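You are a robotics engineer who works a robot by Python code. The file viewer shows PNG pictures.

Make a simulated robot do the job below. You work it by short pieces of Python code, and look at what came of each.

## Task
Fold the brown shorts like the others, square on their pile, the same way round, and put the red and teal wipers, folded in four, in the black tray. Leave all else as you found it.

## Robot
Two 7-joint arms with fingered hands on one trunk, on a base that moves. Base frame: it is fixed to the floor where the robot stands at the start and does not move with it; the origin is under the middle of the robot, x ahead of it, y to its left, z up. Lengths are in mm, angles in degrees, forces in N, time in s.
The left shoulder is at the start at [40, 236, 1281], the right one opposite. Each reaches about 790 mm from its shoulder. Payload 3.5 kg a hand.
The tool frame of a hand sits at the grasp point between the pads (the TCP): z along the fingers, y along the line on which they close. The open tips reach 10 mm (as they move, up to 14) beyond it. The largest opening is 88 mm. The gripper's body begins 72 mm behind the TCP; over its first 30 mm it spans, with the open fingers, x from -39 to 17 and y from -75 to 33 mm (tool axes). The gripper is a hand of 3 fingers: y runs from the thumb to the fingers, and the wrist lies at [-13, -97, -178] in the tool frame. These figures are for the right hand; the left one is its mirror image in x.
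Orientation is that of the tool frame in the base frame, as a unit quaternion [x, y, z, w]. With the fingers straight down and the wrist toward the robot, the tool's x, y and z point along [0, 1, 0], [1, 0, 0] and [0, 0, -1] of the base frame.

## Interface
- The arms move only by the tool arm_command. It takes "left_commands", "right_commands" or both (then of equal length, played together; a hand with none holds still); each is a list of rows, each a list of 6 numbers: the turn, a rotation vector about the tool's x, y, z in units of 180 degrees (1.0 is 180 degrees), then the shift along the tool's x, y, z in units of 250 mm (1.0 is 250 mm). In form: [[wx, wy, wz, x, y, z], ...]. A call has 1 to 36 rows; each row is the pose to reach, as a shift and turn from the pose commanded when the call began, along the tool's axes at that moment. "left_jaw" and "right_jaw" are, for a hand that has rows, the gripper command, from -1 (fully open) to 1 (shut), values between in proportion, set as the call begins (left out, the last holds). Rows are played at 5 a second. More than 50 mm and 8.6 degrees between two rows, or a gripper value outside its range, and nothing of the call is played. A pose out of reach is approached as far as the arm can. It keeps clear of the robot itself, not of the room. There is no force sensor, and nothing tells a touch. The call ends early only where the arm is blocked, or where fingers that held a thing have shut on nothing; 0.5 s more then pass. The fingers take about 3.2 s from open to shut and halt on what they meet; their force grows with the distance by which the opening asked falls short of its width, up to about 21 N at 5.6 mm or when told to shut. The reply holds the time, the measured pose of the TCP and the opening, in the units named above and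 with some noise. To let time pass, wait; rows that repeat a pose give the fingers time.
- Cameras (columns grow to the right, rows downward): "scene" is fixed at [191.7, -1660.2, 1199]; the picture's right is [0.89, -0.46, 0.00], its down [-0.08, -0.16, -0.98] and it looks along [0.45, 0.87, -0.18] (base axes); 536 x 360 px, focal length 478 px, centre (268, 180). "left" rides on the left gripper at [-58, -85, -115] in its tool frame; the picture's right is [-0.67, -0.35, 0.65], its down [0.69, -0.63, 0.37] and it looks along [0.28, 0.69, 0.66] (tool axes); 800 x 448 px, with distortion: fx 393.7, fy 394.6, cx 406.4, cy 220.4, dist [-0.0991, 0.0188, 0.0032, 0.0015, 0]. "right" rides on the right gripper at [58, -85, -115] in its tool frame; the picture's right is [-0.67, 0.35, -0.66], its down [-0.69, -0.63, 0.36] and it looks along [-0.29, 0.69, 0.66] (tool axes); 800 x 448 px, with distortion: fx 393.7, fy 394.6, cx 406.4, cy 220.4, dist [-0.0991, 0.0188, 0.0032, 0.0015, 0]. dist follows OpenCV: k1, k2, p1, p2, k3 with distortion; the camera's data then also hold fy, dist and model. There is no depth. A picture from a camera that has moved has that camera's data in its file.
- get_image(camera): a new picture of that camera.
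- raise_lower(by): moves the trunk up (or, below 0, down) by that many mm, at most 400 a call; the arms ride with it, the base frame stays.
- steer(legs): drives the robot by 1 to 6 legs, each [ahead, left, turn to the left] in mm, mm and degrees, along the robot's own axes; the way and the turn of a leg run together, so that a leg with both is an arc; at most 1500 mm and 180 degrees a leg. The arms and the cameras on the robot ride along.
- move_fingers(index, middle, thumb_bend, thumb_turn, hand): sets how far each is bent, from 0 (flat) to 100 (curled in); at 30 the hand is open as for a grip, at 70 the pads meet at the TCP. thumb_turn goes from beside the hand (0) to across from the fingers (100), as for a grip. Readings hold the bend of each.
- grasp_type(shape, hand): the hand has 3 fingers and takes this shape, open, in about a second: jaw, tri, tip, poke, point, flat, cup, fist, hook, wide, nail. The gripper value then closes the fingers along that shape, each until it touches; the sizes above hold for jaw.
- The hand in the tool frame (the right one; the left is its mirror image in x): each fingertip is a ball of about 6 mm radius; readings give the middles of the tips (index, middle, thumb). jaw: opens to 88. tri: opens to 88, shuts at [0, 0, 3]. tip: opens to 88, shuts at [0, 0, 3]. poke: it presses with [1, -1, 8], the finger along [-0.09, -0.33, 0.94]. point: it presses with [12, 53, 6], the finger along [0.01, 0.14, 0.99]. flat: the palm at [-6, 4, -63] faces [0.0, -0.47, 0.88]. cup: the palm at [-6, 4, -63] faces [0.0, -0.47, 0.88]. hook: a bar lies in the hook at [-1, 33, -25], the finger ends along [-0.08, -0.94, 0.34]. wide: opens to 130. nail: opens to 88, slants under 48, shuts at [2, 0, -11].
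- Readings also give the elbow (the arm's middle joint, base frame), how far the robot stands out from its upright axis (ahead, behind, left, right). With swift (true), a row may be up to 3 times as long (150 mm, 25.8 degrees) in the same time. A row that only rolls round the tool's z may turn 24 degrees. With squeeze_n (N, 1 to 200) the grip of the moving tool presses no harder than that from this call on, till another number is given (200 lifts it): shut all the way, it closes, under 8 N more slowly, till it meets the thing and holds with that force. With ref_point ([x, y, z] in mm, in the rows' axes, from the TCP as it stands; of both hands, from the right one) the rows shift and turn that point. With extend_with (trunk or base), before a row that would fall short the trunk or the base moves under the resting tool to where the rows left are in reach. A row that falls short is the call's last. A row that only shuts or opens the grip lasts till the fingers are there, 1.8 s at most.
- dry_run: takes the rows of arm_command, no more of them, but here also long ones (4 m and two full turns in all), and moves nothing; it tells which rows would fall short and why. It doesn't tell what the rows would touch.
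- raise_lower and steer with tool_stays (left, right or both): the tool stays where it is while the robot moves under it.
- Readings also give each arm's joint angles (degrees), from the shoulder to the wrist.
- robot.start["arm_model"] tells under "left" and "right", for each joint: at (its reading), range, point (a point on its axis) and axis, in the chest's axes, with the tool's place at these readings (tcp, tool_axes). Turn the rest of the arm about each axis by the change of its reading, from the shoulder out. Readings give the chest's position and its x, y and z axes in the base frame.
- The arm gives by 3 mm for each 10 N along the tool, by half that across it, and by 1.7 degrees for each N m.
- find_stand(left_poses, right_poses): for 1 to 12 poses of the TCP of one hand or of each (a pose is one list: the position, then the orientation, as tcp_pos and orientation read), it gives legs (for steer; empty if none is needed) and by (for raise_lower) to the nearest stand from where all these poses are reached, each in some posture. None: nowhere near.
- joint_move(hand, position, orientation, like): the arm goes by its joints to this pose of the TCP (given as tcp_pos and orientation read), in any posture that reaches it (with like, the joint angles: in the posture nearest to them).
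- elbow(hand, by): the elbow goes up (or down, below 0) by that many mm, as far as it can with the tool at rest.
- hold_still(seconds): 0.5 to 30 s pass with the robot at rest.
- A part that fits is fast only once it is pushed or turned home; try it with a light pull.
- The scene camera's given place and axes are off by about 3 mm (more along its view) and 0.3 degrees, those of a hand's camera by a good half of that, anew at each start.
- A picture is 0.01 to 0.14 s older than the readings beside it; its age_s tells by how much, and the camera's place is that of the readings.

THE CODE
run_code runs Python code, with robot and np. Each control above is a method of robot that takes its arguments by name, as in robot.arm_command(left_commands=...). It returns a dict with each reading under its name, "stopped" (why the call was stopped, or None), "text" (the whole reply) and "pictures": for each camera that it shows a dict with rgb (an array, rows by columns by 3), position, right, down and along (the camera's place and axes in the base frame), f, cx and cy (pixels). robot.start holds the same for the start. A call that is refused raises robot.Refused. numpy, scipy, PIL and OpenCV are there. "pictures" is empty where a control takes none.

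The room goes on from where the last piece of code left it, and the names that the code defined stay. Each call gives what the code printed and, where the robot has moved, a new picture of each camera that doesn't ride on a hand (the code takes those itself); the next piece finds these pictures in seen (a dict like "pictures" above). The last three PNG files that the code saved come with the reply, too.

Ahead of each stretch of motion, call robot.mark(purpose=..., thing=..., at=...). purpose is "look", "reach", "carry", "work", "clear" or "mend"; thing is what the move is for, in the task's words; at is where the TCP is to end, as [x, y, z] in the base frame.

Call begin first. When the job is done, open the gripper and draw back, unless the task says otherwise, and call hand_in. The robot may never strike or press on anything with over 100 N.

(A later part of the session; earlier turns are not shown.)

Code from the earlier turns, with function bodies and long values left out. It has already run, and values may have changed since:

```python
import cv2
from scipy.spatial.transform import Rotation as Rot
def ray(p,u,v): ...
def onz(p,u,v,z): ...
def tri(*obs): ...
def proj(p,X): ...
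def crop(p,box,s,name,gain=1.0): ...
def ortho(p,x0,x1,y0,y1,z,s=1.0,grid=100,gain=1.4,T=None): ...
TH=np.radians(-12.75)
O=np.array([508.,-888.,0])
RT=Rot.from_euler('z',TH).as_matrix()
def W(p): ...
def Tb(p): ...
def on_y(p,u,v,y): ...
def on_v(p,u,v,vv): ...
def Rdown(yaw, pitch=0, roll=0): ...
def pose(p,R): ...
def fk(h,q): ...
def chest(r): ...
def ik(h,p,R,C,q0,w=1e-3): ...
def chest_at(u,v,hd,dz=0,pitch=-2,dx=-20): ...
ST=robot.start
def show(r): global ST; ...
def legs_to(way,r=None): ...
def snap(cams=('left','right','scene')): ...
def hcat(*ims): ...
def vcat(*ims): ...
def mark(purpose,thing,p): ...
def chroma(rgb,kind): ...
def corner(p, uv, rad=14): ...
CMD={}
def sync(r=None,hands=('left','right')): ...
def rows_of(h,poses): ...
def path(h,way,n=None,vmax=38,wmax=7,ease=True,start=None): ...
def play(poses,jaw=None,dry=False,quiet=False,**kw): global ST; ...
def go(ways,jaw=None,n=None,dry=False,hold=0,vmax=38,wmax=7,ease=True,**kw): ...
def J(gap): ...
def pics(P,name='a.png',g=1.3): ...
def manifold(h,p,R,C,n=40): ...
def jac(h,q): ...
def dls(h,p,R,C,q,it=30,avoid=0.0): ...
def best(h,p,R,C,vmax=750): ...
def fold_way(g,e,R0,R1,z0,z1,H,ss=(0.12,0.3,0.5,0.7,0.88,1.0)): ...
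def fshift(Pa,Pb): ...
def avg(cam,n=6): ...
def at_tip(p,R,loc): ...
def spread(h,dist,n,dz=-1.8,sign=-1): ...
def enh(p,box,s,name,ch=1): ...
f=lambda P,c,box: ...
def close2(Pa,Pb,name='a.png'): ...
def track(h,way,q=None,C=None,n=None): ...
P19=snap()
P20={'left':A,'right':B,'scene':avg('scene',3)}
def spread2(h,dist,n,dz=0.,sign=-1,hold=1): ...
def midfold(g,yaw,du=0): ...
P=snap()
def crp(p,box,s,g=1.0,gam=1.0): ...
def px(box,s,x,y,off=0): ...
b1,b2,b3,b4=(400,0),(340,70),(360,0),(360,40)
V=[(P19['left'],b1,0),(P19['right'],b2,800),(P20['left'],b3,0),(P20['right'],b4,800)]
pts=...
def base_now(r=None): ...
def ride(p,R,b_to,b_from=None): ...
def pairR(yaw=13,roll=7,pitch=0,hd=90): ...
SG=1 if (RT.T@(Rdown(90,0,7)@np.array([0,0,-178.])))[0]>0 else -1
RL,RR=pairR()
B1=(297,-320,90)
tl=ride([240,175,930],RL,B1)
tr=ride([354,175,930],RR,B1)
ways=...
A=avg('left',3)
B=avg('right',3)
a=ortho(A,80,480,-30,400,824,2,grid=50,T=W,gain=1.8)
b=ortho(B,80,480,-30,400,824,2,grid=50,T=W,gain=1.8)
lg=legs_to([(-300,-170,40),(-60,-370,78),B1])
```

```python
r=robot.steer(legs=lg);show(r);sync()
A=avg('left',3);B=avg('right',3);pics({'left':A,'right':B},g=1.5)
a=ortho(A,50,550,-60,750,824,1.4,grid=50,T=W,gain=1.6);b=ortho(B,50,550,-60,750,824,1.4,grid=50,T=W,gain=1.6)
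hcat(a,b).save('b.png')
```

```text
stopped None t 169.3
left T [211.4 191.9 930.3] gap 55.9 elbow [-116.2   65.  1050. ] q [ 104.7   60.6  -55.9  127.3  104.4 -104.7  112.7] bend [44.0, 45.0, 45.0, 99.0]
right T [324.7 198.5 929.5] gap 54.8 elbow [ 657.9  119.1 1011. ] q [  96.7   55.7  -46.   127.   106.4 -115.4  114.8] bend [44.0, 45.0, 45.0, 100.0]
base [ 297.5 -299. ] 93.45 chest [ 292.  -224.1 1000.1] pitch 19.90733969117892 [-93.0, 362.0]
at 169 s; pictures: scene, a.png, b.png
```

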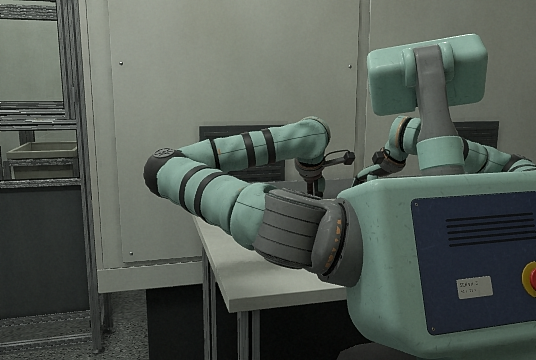

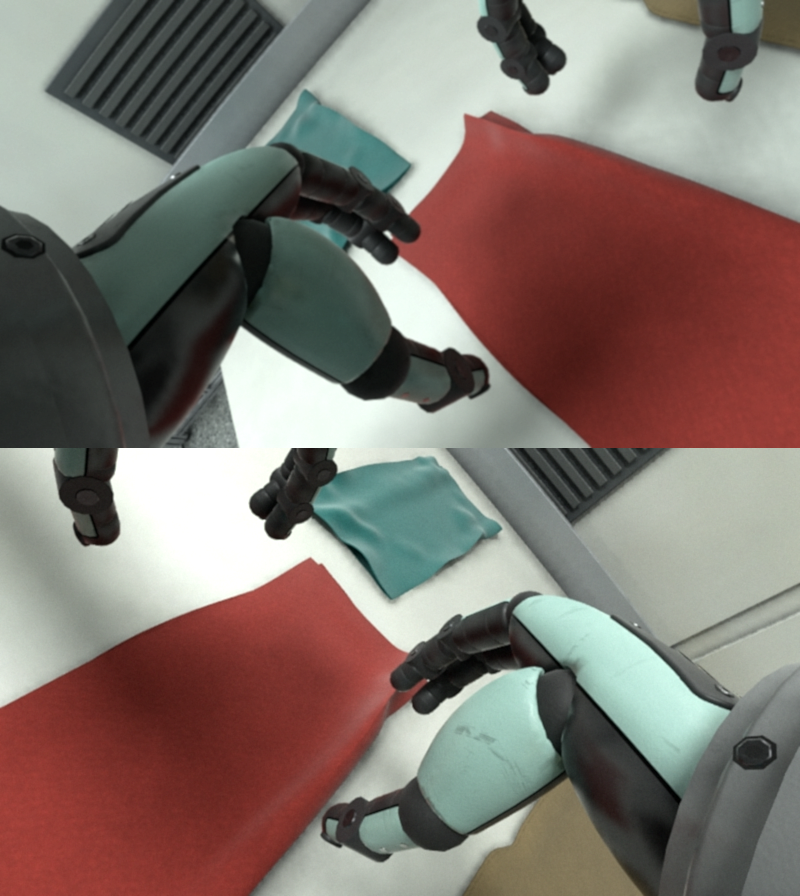

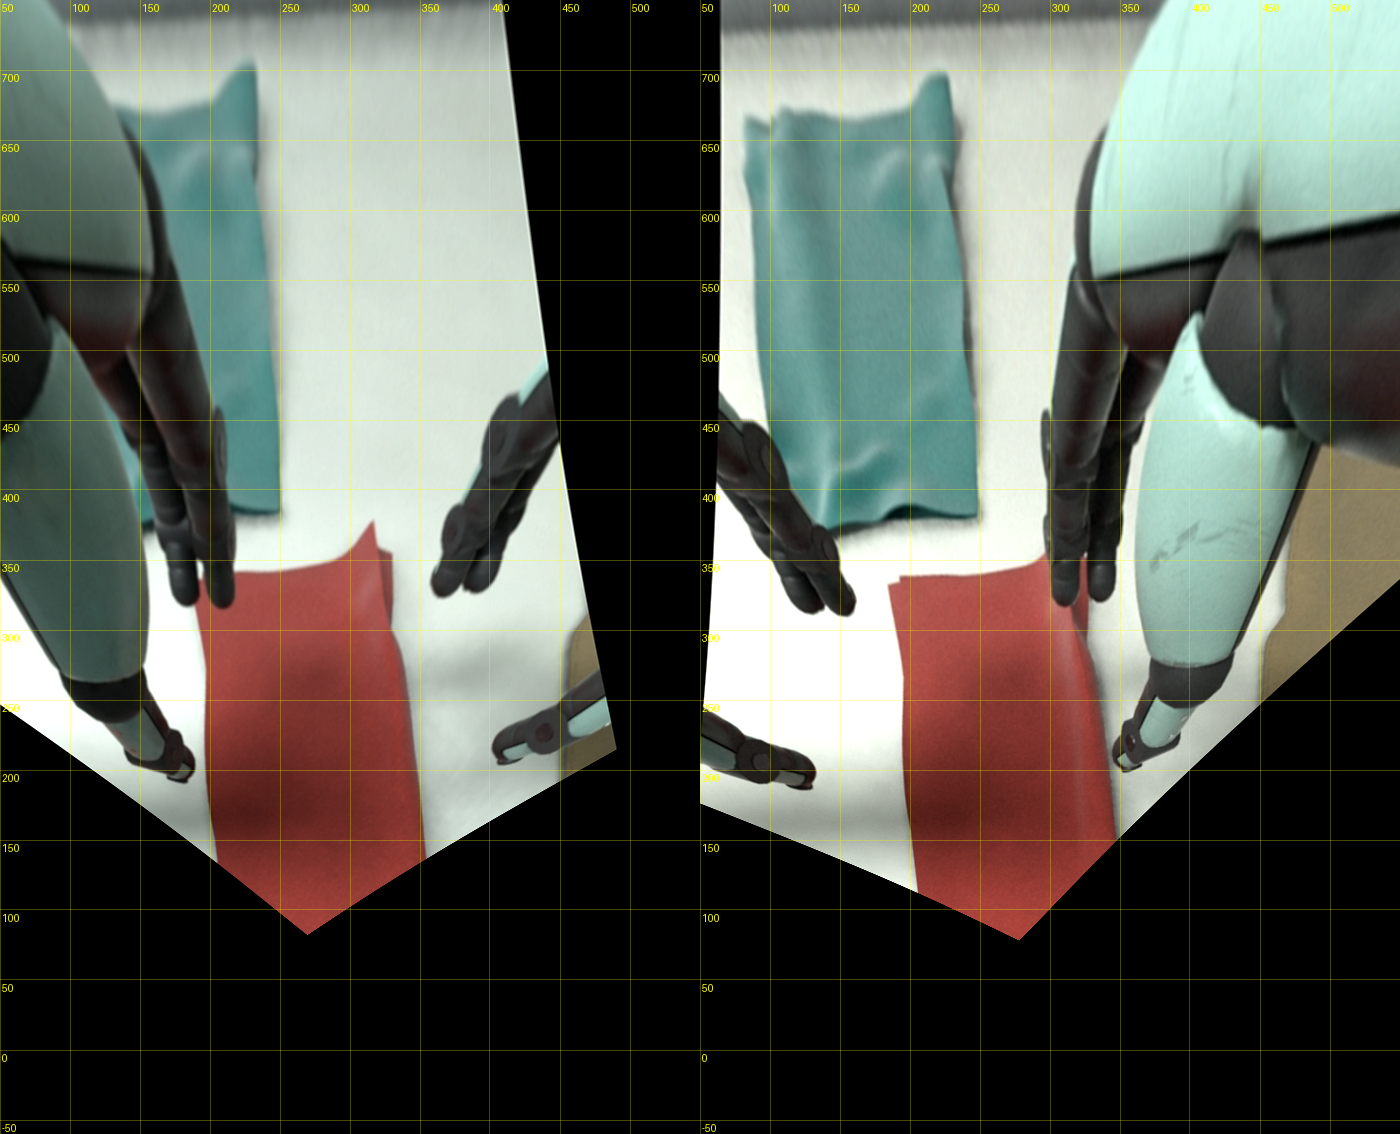

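```python
def edge_pts(p,a,b,z,half=25,n=20,sign=1):
    """strongest bright->dark (sign=1) edge across the segment a-b (table frame), scanning to the left of a->b"""
    a=np.array(a,float);b=np.array(b,float);d=(b-a)/np.linalg.norm(b-a);nn=np.array([-d[1],d[0]]);g=p['rgb'].astype(np.float32).mean(2);out=[]
    ts=np.arange(-half,half,0.25)
    for s in np.linspace(0,1,n):
        c=a+(b-a)*s;pr=[]
        for o in (-3,0,3):
            pts=np.c_[c+o*d+ts[:,None]*nn,np.full(len(ts),z)];uv=proj(p,W(pts)).astype(np.float32)
            if uv.min()<1 or uv[:,0].max()>g.shape[1]-2 or uv[:,1].max()>g.shape[0]-2: pr=None;break
            pr.append(cv2.remap(g,uv[None,:,0],uv[None,:,1],cv2.INTER_CUBIC)[0])
        if pr is None: continue
        pr=cv2.GaussianBlur(np.mean(pr,0)[None],(0,0),5)[0];gr=-sign*np.gradient(pr);i=gr[8:-8].argmax()+8
        out.append([*(c+ts[i]*nn),gr[i]*4])
    return np.array(out)
for p,a,b in ((A,(150,735),(400,742)),(B,(70,730),(330,738)),(B,(560,752),(900,765))):
    e=edge_pts(p,a,b,822);print(e[::3]);
    if len(e)>3: print(np.polyfit(e[:,0],e[:,1],1)*[57.3,1])
for p,uv in ((B,(311,110)),(B,(391,151)),(A,(411,165))): print(Tb(onz(p,*uv,824)))
e=edge_pts(A,(-25,250),(-45,550),822,sign=1);print(e)
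```

```text
[[149.9 740.    3.7]
 [189.3 740.9   3.8]
 [228.8 743.7   3.3]
 [268.2 745.6   3.1]
 [307.7 747.9   3.4]
 [347.1 750.    3.1]
 [386.6 751.6   3.3]]
[  2.9 731.7]
[[ 70.  731.5   4.9]
 [111.  733.    5.2]
 [152.  734.8   5.6]
 [193.1 736.3   5.7]
 [234.1 737.1   5.4]
 [275.2 738.3   5.1]
 [316.2 740.1   4.5]]
[  2.  729.4]
[[560.9 729.8   0.1]
 [613.8 750.6   0.2]
 [666.6 776.8   0.1]
 [720.9 762.2  -0.3]
 [775.2 747.7   0.2]
 [829.2 740.8   0.2]
 [881.7 775.6   0. ]]
[  2.9 719.9]
[185.  332.7 824. ]
[247.5 382.1 824. ]
[249.8 383.9 824. ]
[[-31.8 328.8  19.4]
 [-32.3 344.7  19.4]
 [-33.1 360.5  19.4]
 [-34.2 376.3  22.9]
 [-34.7 392.1  17.3]
 [-13.1 409.4   4. ]
 [-53.5 422.6   0.5]
 [-17.4 440.8   0.2]
 [-36.9 455.4   0.3]
 [-47.7 470.5   0.3]
 [-47.3 486.4   0. ]
 [-19.9 504.1   0.3]
 [-20.2 519.9   0.2]
 [-27.2 535.3   0.4]
 [-36.5 550.6   0.3]]
at 169 s; pictures: none, as the robot has not moved
```

```python
def refit(dth,t):
    global TH,O,RT
    O=W([t[0],t[1],0]);TH=TH+np.radians(dth);RT=Rot.from_euler('z',TH).as_matrix()
refit(2.6,(-19,2.7));print(base_now())
a=ortho(A,100,500,50,450,824,2,grid=50,T=W,gain=1.6);b=ortho(B,100,500,50,450,824,2,grid=50,T=W,gain=1.6)
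hcat(a,b).save('b.png')
```

```text
(np.float64(302.51465736944493), np.float64(-315.75746527060323), np.float64(90.85000000000001))
at 169 s; pictures: b.png
```

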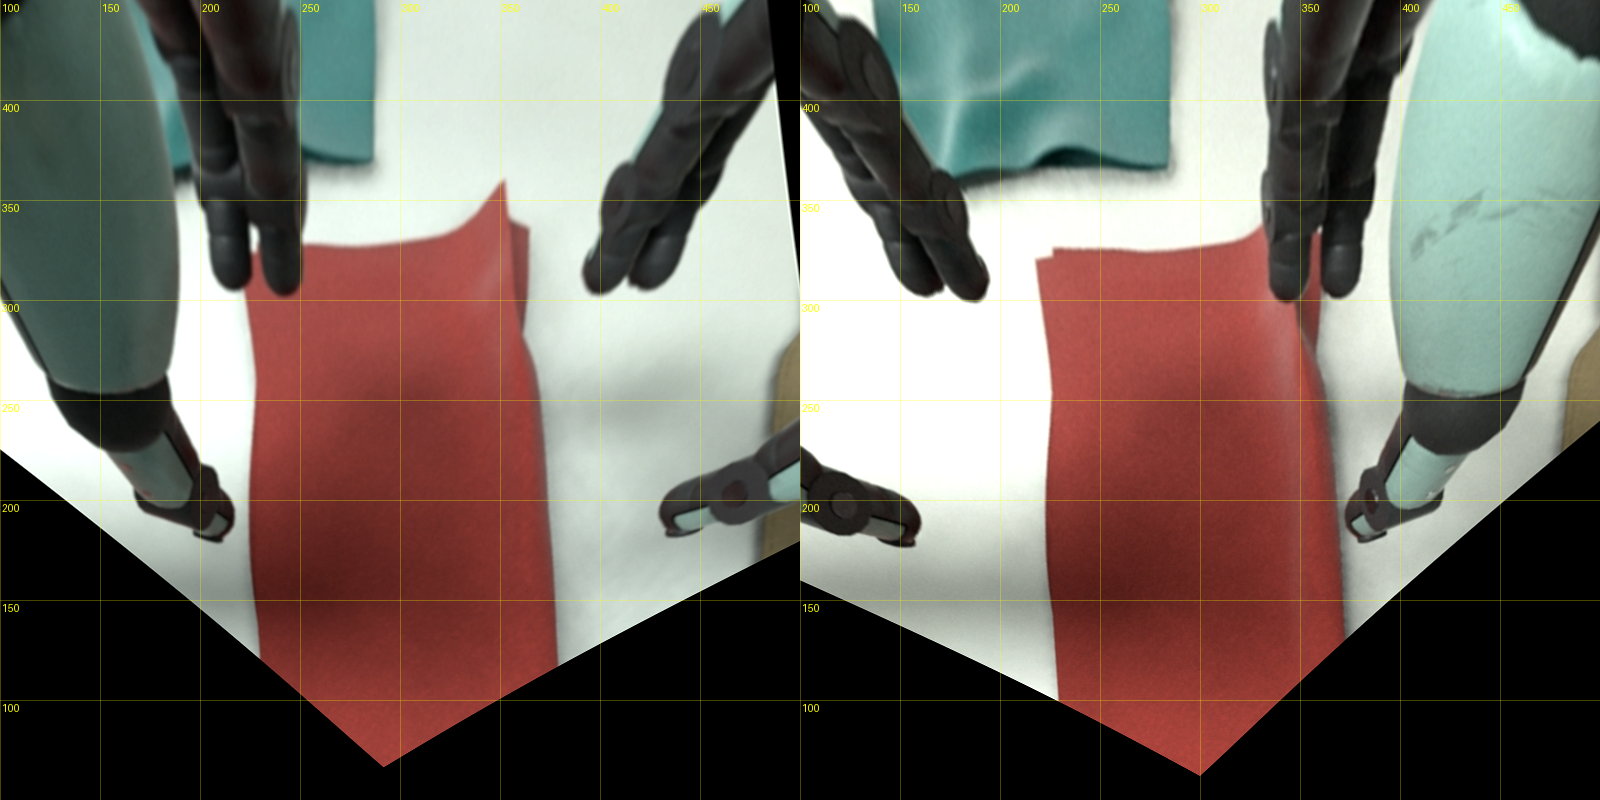

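```python
RL,RR=pairR(16,8,1.6,92)
gL=np.array([249,175.]);gR=np.array([351,183.])
ways={'left':[([*gL,860],RL),([*gL,830.2],RL)],'right':[([*gR,860],RR),([*gR,830.2],RR)]}
mark('reach','red wiper',[*gR,830])
if go(ways,dry=True):
    r=go(ways,vmax=20)
    Pa=snap(('left','right'));pics(Pa,'b.png',1.5)
```

```text
['every row is in reach']
stopped None t 171.5
left T [250.  174.5 832.1] gap 55.9 elbow [-95.6  68.4 977. ] q [ 90.1  56.5 -60.7 131.4  82.5 -98.4 112.2] bend [44.0, 45.0, 45.0, 99.0]
right T [352.4 183.  831.8] gap 55.1 elbow [692.1  66.2 918. ] q [  77.3   51.7  -46.   130.2   83.8 -106.3  103.5] bend [44.0, 45.0, 45.0, 99.0]
base [ 302.5 -315.9] 90.85000000000001 chest [ 302.2 -241.9 1000.5] pitch 19.82205070006411 [-93.0, 362.0]
left err [ 1.  -0.5  1.9] tips [[-4.6, 33.9, 3.5], [9.2, 33.7, 3.4], [-0.5, -35.3, 2.4]]
right err [1.4 0.  1.6] tips [[5.1, 33.3, 3.0], [-9.0, 33.7, 3.7], [-0.5, -34.7, 1.7]]
at 171 s; pictures: scene, b.png
```

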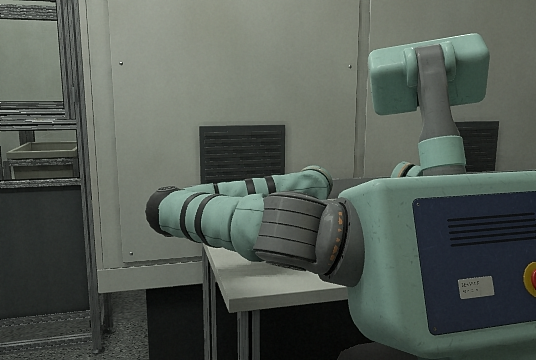

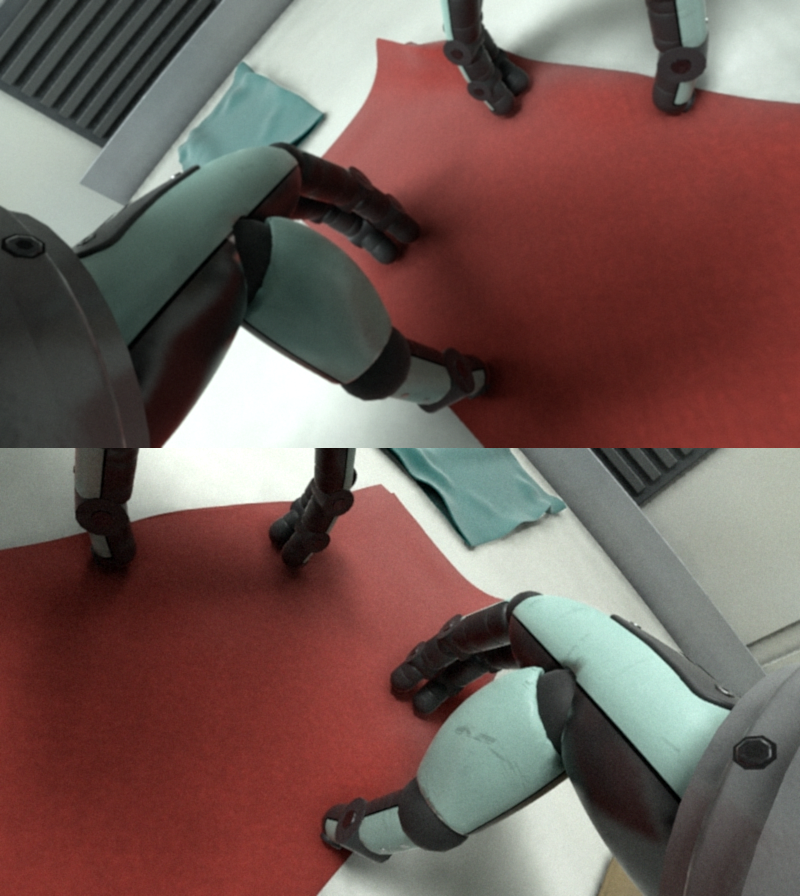

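```python
r=play({h:[CMD[h]]*4 for h in('left','right')},jaw={'left':1,'right':1},squeeze_n=10)
Pb=snap(('left','right'));pics(Pb,'a.png',1.5)
```

```text
stopped None t 175.0
left T [250.5 173.9 832.2] gap 3.2 elbow [-95.6  68.4 977. ] q [ 90.1  56.4 -60.6 131.4  82.6 -98.4 112.3] bend [71.0, 70.0, 65.0, 100.0]
right T [351.5 182.2 832.3] gap 0.0 elbow [690.9  67.  919. ] q [  77.6   51.7  -46.   130.2   84.1 -106.4  103.7] bend [70.0, 71.0, 70.0, 100.0]
base [ 302.5 -315.9] 90.85000000000001 chest [ 302.  -242.2 1000.3] pitch 19.815960382585345 [-93.0, 362.0]
left err [ 1.5 -1.1  2. ] tips [[-3.8, -0.5, 2.1], [8.8, 7.0, 2.2], [-0.1, -12.8, 2.9]]
right err [ 0.5 -0.8  2.1] tips [[2.3, -0.1, 2.7], [-9.0, 5.5, 1.7], [-0.6, -11.2, 2.5]]
at 175 s; pictures: scene, a.png
```

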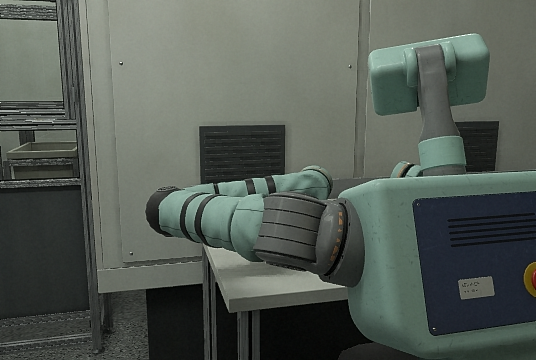

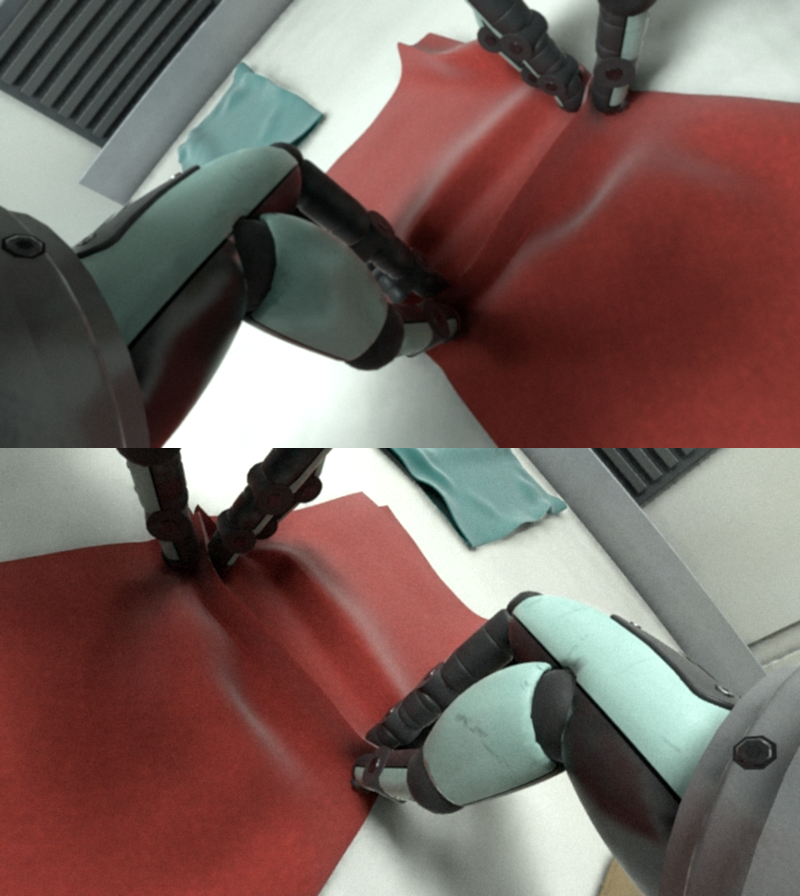

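```python
mark('work','red wiper',[351,183,985])
r=go({'left':[([*gL,882],RL)],'right':[([*gR,882],RR)]},vmax=18)
Pb=snap(('left','right'));pics(Pb,'a.png',1.5)
```

```text
stopped None t 176.5
left T [250.6 175.3 881.9] gap 2.7 elbow [ -94.    70.7 1014. ] q [  97.5   58.5  -58.   130.8   92.4 -100.5  112.7] bend [71.0, 70.0, 65.0, 100.0]
right T [352.7 183.1 881.7] gap 0.0 elbow [690.2  77.  961. ] q [  85.8   54.3  -44.4  129.6   94.4 -109.1  106.5] bend [70.0, 71.0, 70.0, 100.0]
base [ 302.5 -315.9] 90.85000000000001 chest [ 302.1 -240.4 1000. ] pitch 19.931716412124775 [-93.0, 362.0]
left err [ 1.6  0.3 -0.1] tips [[-3.8, -0.4, 2.3], [8.8, 7.0, 2.2], [-0.1, -12.8, 2.9]]
right err [ 1.7  0.1 -0.3] tips [[2.3, -0.1, 2.7], [-9.0, 5.5, 1.7], [-0.6, -11.2, 2.5]]
at 176 s; pictures: scene, a.png
```

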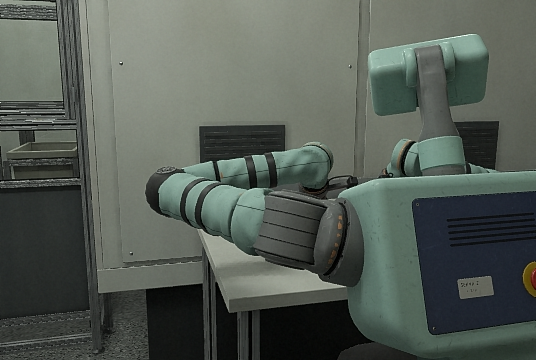

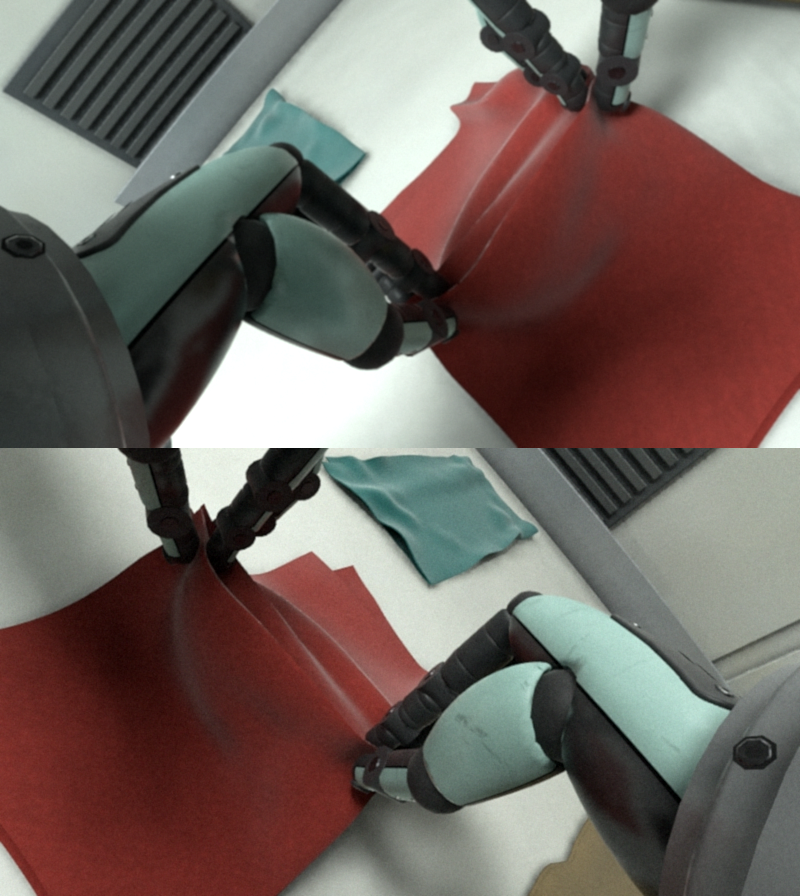

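```python
for uv in [(312,552-448),(353,567-448)]: print(Tb(onz(Pb['right'],*uv,824)))
a=ortho(Pb['left'],150,450,0,400,824,2.4,grid=50,T=W,gain=1.8);b=ortho(Pb['right'],150,450,0,400,824,2.4,grid=50,T=W,gain=1.8)
hcat(a,b).save('b.png');crop(avg('right',5),(130,30,400,200),4,'a.png',2.2)
```

```text
[227.4 276.4 824. ]
[247.6 300.9 824. ]
at 176 s; pictures: b.png, a.png
```

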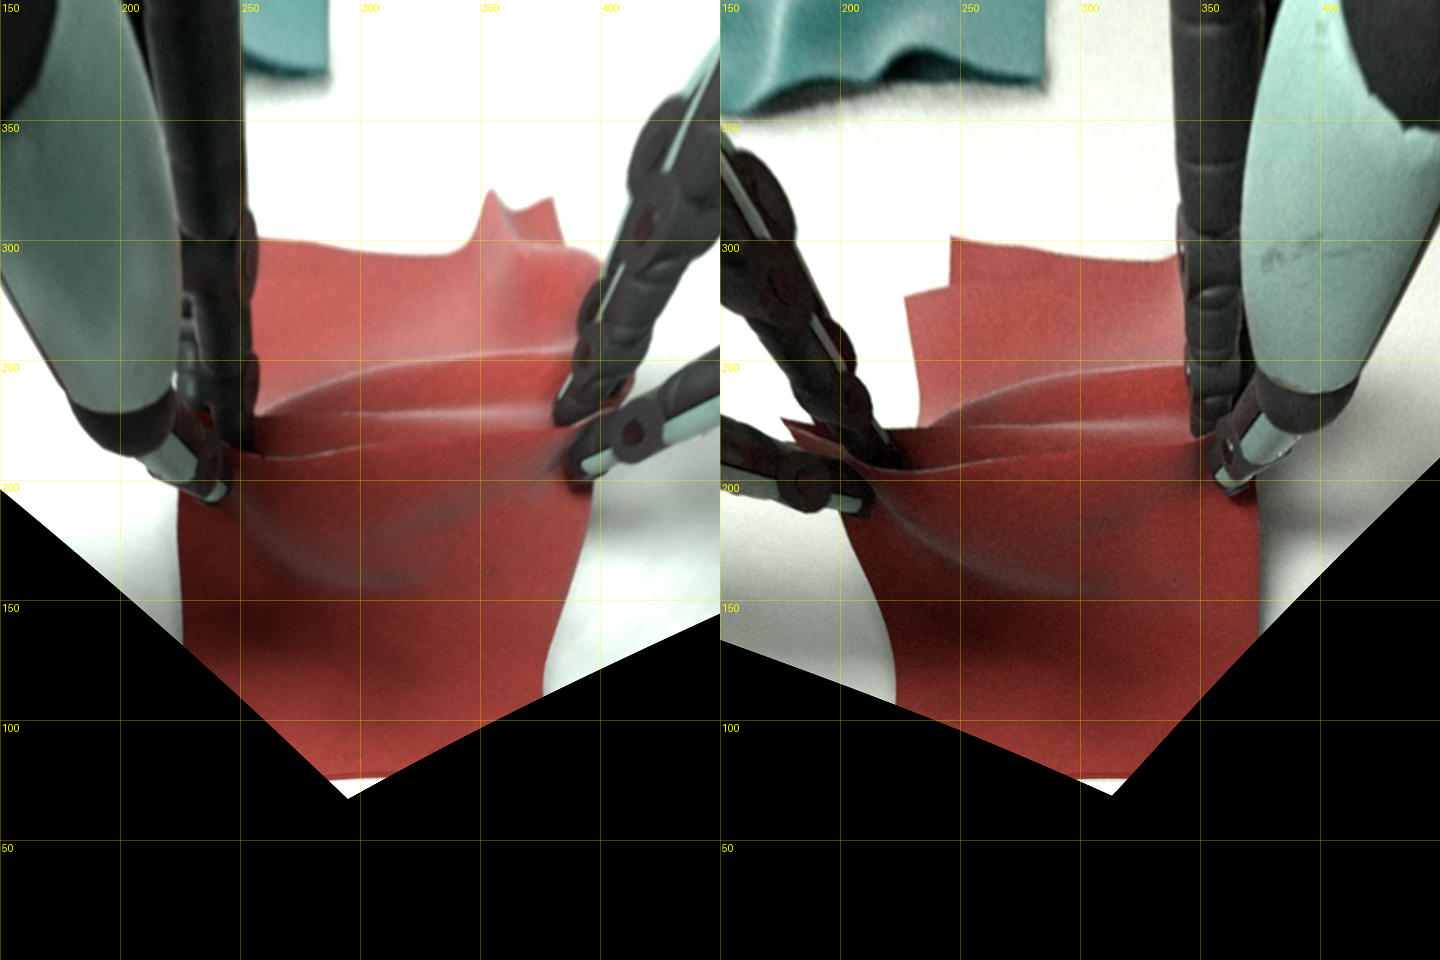

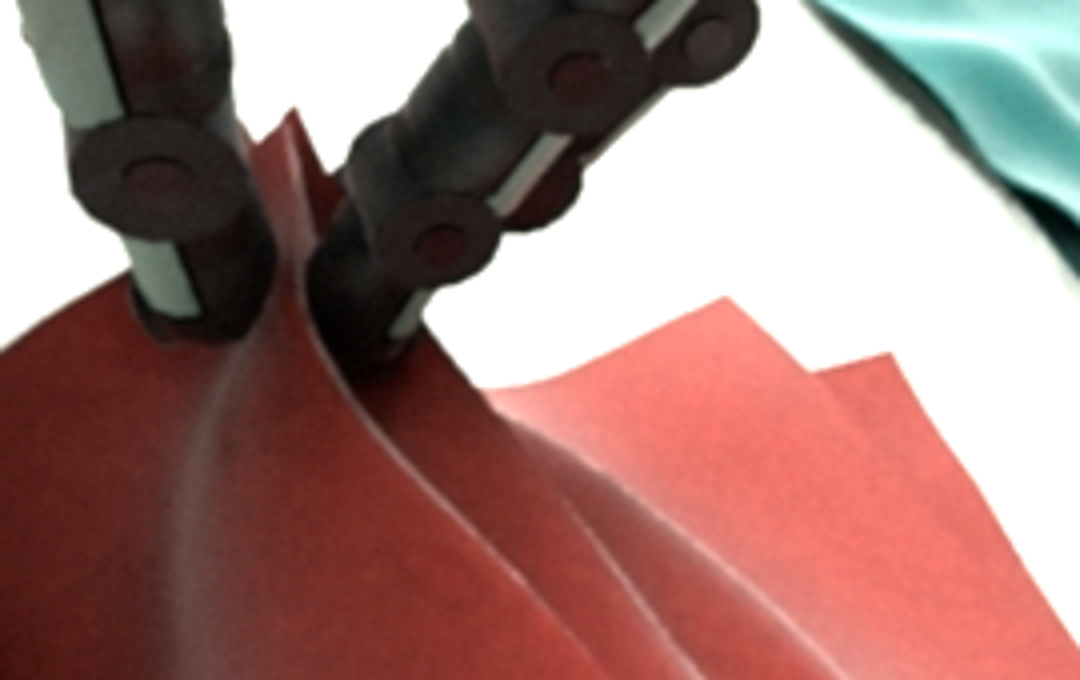

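```python
P=snap(['left','right','scene'])
pics(P,'now',1.0)
print(ST.keys() if isinstance(ST,dict) else ST)
import inspect
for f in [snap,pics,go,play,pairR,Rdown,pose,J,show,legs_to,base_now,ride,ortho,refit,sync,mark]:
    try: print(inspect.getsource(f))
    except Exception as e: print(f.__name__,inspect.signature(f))
```

```text
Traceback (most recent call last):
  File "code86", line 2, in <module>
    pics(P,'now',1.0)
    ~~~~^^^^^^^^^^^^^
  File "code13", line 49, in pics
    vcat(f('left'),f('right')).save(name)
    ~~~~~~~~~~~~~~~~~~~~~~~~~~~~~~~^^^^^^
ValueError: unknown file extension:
at 176 s; pictures: none, as the robot has not moved
```

```python
pics(P,'now.png',1.0)
print(ST.keys() if isinstance(ST,dict) else ST)
import inspect
```

```text
dict_keys(['stopped', 'text', 'clock', 'left_tcp_pos', 'left_orientation', 'left_finger_gap', 'left_shape', 'left_bend', 'left_fingertips', 'left_joint angles', 'left_elbow', 'right_tcp_pos', 'right_orientation', 'right_finger_gap', 'right_shape', 'right_bend', 'right_fingertips', 'right_joint angles', 'right_elbow', "left joints allow a turn about the tool's z of", "right joints allow a turn about the tool's z of", 'trunk travel left (down, up)', 'robot x, y, heading', 'stands out', 'chest position', 'chest axes', 'pictures'])
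at 176 s; pictures: now.png
```

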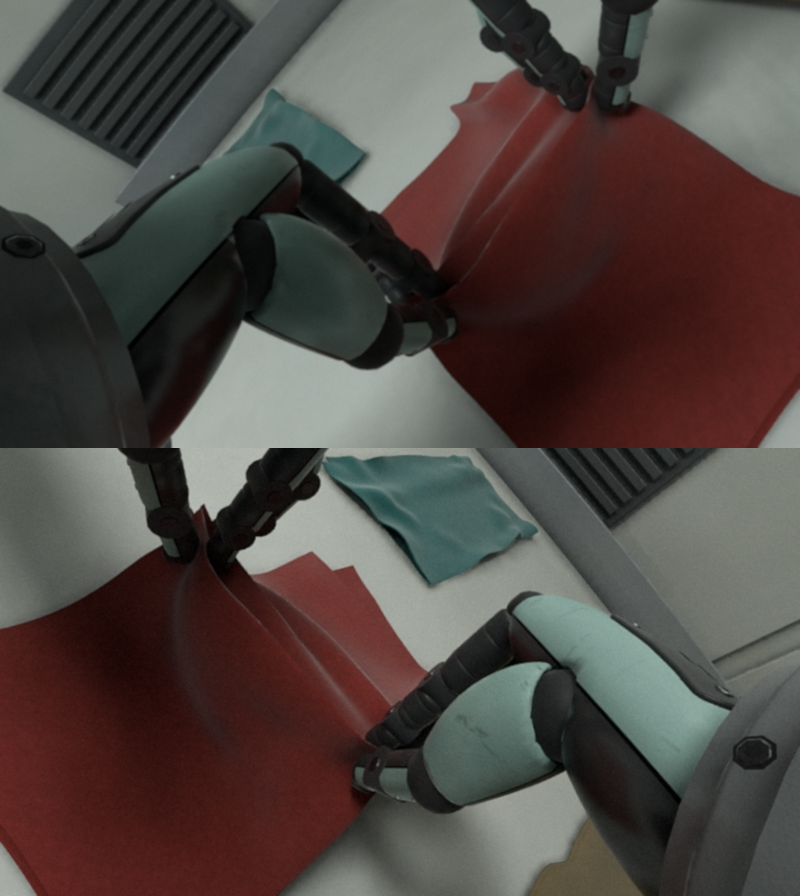

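```python
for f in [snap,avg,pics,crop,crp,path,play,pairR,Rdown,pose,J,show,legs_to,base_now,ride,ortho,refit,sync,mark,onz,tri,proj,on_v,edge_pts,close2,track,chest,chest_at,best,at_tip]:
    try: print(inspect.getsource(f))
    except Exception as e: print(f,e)
A=avg('left',6);B=avg('right',6)
vcat(crp(A,(330,40,680,400),2.2,1.6),crp(B,(120,20,470,380),2.2,1.6)).save('a.png')
```

```text
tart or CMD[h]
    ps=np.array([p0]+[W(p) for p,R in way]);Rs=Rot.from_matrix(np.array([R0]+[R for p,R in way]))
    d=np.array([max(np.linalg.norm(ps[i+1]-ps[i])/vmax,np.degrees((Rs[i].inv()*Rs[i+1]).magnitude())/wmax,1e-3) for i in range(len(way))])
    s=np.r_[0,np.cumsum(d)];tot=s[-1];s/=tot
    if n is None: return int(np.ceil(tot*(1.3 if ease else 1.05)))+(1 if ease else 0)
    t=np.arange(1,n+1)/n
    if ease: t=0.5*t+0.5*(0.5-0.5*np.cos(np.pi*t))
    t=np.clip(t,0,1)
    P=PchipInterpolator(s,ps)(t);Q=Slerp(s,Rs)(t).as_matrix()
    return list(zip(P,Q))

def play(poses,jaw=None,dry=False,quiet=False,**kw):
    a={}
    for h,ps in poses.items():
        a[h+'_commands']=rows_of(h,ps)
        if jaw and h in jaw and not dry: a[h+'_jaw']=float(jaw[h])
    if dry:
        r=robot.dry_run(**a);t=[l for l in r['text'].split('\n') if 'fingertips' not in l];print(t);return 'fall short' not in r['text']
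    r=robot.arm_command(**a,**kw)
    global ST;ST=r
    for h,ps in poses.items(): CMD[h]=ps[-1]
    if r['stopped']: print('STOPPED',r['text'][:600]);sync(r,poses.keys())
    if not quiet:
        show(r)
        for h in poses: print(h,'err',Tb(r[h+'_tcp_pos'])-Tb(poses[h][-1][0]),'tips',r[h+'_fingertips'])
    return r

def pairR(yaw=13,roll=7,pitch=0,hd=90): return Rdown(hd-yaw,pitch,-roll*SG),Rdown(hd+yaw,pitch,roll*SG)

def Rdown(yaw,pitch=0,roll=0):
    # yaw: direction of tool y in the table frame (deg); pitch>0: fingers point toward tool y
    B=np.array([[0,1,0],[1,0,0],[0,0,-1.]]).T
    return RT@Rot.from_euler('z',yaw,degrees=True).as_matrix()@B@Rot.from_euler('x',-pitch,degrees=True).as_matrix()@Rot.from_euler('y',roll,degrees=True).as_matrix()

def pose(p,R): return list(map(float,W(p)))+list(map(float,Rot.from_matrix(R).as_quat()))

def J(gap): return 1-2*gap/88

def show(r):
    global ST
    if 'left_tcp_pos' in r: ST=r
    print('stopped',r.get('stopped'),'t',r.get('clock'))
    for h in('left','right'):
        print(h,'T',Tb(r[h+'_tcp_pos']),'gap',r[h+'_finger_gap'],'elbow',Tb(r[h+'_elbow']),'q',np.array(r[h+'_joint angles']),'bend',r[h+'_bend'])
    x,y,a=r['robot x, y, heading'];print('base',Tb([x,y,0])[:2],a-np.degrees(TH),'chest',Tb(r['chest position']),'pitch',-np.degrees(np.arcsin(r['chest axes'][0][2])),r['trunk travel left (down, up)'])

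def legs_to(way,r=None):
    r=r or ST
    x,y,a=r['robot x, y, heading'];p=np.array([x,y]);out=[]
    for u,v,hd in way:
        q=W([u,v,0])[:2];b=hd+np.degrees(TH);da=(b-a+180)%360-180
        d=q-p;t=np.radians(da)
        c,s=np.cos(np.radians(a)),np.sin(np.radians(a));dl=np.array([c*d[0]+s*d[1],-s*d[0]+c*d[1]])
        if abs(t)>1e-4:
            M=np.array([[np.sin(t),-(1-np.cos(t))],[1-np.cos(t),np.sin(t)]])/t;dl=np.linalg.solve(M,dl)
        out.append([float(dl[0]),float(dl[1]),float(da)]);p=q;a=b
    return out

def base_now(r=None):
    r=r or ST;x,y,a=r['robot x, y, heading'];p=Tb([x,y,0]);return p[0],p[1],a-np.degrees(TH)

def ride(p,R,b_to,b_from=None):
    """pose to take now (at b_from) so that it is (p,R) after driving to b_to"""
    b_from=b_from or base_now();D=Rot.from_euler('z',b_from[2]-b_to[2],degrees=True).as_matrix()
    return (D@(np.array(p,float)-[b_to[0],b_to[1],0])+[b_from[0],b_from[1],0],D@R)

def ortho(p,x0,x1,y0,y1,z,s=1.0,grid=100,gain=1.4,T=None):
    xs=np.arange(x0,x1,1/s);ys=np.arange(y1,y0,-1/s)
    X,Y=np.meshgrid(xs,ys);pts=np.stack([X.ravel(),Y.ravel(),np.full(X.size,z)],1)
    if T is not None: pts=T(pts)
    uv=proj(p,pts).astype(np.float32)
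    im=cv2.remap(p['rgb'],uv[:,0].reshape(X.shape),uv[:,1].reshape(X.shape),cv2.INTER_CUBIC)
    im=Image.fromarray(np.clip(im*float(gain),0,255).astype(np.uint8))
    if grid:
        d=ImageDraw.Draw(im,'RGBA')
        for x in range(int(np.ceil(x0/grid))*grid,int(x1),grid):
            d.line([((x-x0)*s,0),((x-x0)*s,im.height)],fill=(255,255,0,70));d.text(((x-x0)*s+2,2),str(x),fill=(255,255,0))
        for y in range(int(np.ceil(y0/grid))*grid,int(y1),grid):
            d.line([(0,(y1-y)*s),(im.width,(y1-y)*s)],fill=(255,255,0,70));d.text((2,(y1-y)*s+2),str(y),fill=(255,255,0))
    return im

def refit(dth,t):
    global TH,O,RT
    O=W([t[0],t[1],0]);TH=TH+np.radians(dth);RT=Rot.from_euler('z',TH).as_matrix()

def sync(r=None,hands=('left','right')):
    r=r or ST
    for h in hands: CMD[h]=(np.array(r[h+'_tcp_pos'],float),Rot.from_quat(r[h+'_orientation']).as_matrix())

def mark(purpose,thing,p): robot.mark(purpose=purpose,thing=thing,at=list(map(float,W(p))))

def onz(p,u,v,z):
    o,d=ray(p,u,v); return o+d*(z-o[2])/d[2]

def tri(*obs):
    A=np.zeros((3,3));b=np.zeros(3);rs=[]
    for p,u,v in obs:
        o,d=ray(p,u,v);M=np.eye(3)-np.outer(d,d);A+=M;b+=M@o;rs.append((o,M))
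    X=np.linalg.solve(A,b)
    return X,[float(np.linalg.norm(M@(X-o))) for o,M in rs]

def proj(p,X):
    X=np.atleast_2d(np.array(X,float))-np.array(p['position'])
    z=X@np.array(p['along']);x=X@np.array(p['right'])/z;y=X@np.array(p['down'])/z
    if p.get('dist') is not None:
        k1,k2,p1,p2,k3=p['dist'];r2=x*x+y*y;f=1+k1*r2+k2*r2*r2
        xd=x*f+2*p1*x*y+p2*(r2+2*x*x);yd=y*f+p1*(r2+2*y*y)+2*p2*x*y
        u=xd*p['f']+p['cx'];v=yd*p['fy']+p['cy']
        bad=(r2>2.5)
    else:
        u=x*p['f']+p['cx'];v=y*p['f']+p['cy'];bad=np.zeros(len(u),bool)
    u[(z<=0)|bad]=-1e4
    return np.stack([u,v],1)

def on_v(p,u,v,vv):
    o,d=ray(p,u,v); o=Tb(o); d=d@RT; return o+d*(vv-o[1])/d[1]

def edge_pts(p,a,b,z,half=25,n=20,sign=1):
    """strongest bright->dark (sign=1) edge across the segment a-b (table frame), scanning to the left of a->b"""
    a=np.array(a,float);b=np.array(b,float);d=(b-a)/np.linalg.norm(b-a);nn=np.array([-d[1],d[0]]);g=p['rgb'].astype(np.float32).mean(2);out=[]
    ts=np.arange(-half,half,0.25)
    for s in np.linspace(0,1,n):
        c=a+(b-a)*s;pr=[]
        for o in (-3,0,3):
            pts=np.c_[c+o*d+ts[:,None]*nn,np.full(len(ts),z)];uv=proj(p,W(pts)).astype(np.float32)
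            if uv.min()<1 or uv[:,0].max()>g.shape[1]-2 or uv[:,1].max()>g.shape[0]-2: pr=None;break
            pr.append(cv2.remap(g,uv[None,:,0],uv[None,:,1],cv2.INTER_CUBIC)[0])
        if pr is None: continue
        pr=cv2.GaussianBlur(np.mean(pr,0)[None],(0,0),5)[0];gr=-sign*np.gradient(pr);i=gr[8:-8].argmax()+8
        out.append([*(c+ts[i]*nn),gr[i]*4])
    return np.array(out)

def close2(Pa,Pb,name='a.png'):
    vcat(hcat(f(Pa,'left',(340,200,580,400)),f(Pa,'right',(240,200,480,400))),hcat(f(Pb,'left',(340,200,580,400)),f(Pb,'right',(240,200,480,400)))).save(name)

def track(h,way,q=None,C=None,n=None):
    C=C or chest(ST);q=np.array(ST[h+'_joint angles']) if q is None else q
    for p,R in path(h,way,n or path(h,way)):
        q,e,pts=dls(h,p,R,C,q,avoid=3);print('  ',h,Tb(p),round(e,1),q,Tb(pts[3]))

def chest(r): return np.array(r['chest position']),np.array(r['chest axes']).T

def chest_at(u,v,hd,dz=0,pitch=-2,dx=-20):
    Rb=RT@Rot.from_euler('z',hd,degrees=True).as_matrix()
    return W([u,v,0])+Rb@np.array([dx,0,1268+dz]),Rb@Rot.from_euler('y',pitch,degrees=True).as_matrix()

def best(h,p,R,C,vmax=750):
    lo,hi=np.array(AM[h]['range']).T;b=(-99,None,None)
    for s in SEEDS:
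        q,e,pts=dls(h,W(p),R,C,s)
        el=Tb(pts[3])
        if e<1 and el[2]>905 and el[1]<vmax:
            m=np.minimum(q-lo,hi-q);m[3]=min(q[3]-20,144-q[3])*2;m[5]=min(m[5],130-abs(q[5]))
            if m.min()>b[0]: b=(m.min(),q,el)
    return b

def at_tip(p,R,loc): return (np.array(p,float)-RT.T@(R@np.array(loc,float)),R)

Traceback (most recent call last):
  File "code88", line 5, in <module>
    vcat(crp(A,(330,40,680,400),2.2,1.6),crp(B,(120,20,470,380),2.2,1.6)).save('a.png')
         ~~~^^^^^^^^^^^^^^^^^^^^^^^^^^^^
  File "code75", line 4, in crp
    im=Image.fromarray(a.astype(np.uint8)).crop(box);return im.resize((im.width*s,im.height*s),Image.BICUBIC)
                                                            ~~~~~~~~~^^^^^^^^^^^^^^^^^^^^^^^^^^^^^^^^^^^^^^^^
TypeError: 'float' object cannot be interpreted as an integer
at 176 s; pictures: none, as the robot has not moved
```

```python
vcat(crp(A,(330,40,680,400),2,1.6),crp(B,(120,20,470,380),2,1.6)).save('a.png')
show(ST)
```

```text
stopped None t 176.5
left T [250.6 175.3 881.9] gap 2.7 elbow [ -94.    70.7 1014. ] q [  97.5   58.5  -58.   130.8   92.4 -100.5  112.7] bend [71.0, 70.0, 65.0, 100.0]
right T [352.7 183.1 881.7] gap 0.0 elbow [690.2  77.  961. ] q [  85.8   54.3  -44.4  129.6   94.4 -109.1  106.5] bend [70.0, 71.0, 70.0, 100.0]
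base [ 302.5 -315.9] 90.85000000000001 chest [ 302.1 -240.4 1000. ] pitch 19.931716412124775 [-93.0, 362.0]
at 176 s; pictures: a.png
```

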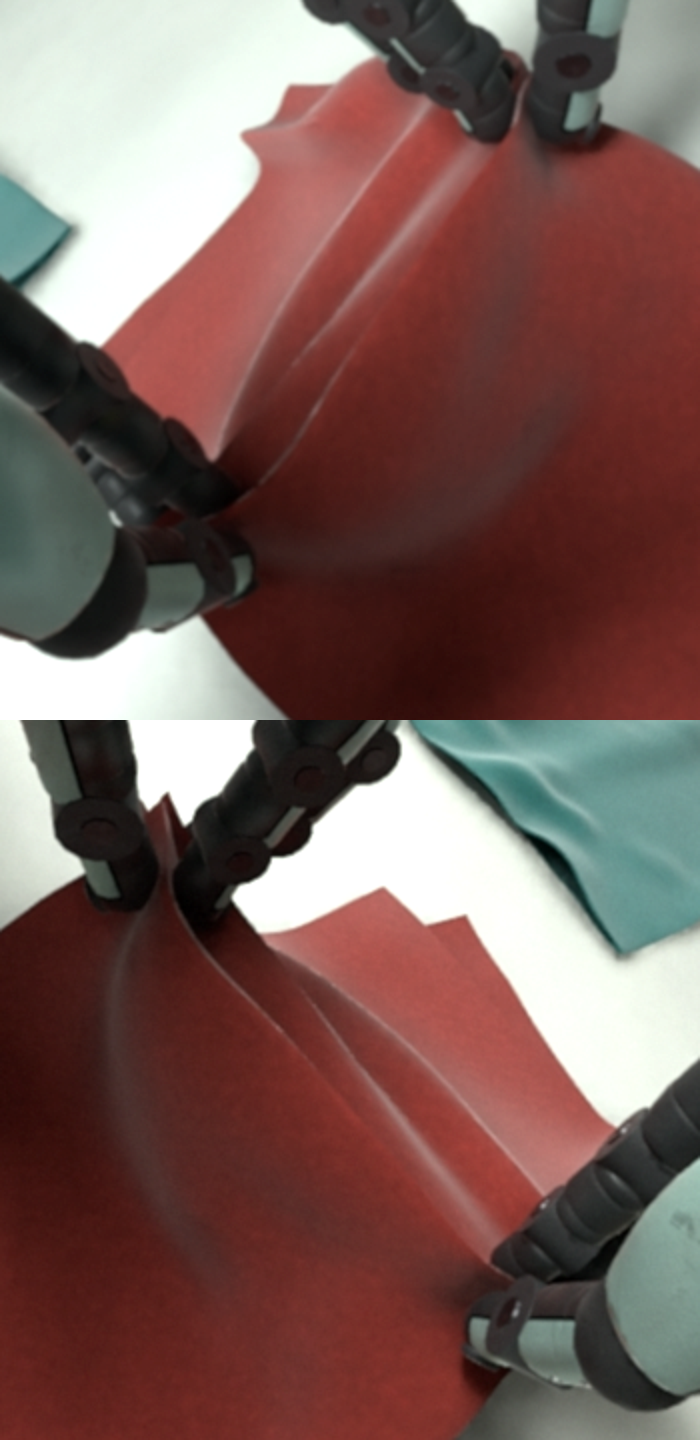

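```python
vcat(hcat(ortho(A,180,430,0,380,824,2,50,1.8),ortho(B,180,430,0,380,824,2,50,1.8)),crp(P['scene'],(100,100,430,300),3,1.3)).save('a.png')
for c in (A,B): print(Tb(c['position']))
```

```text
[ 269.6   79.  1002. ]
[ 340.6   86.6 1001.3]
at 176 s; pictures: a.png
```

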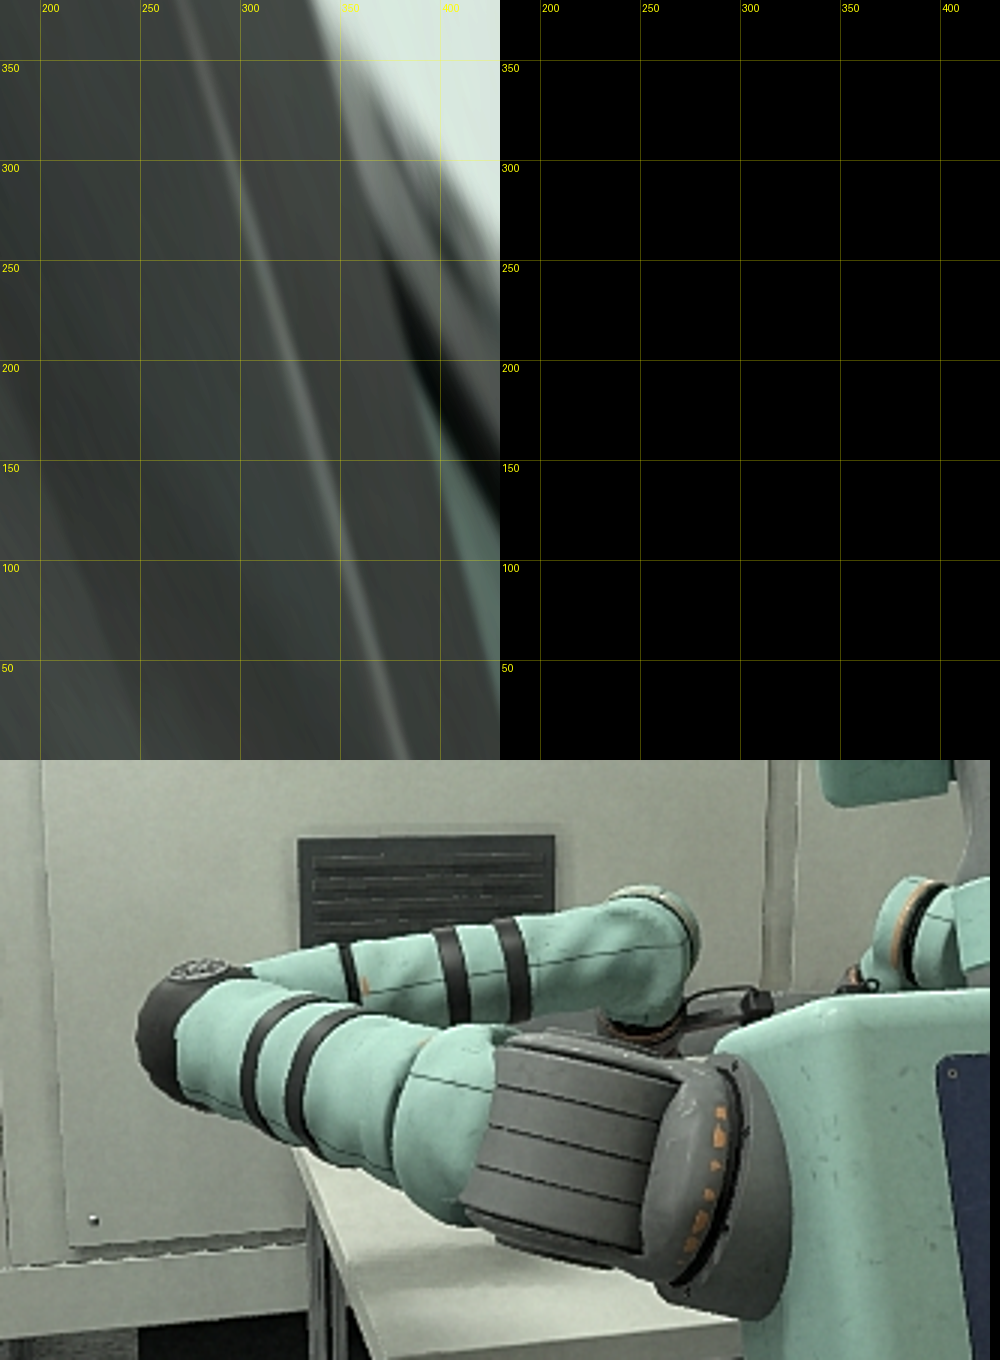

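```python
def ot(p,u0,u1,v0,v1,z=824,s=2,grid=50,g=1.8): return ortho(p,u0,u1,v0,v1,z,s,grid,g,T=W)
hcat(ot(A,180,430,0,380),ot(B,180,430,0,380)).save('a.png')
```

```text
at 176 s; pictures: a.png
```

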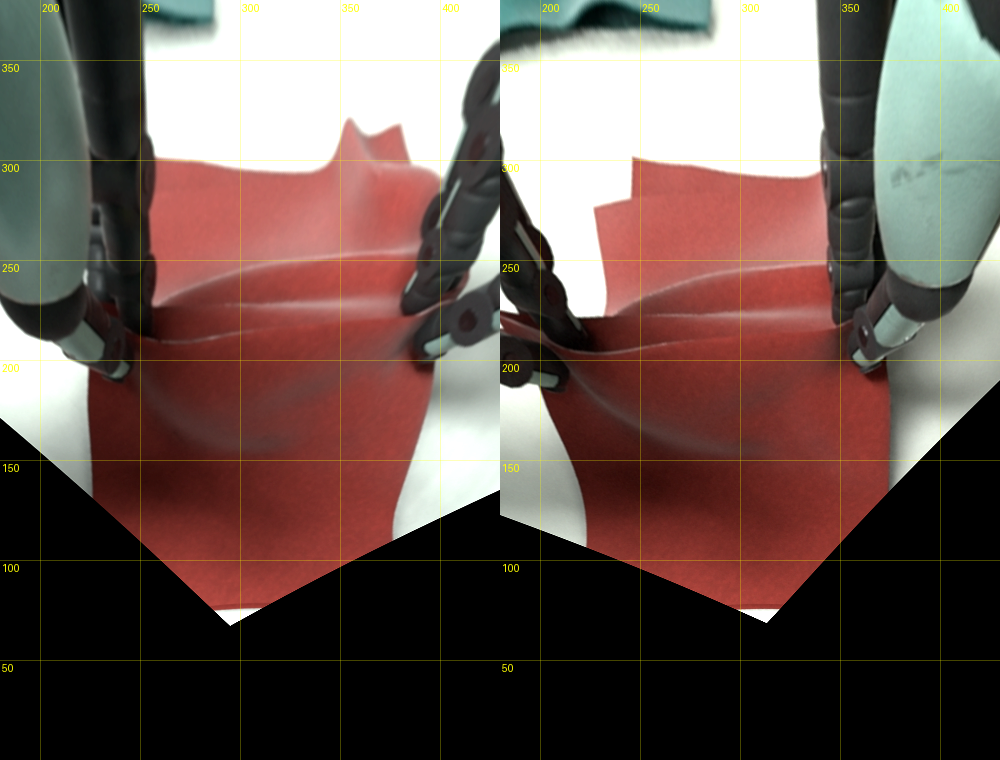

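```python
RL,RR=pairR(16,8,1.6,92)
mark('work','red wiper',(249,175,907))
r=go({'left':[((249,175,907),RL)],'right':[((351,183,890),RR)]},vmax=15,quiet=True)
show(r)
A2=avg('left',4);B2=avg('right',4)
hcat(ot(A2,180,430,0,380),ot(B2,180,430,0,380)).save('a.png')
pics({'left':A2,'right':B2},'b.png',1.4)
```

```text
stopped None t 177.7
left T [251.1 175.2 907.2] gap 2.7 elbow [ -91.9   70.1 1032. ] q [ 101.3   59.3  -57.   129.7   97.4 -101.5  112.5] bend [71.0, 70.0, 65.0, 100.0]
right T [352.6 183.3 889.9] gap 0.0 elbow [689.8  79.  968. ] q [  87.1   54.6  -44.2  129.2   96.  -109.4  106.7] bend [70.0, 71.0, 70.0, 100.0]
base [ 302.5 -315.9] 90.85000000000001 chest [ 302.1 -240.4 1000.1] pitch 19.925621879498582 [-93.0, 362.0]
at 178 s; pictures: scene, a.png, b.png
```

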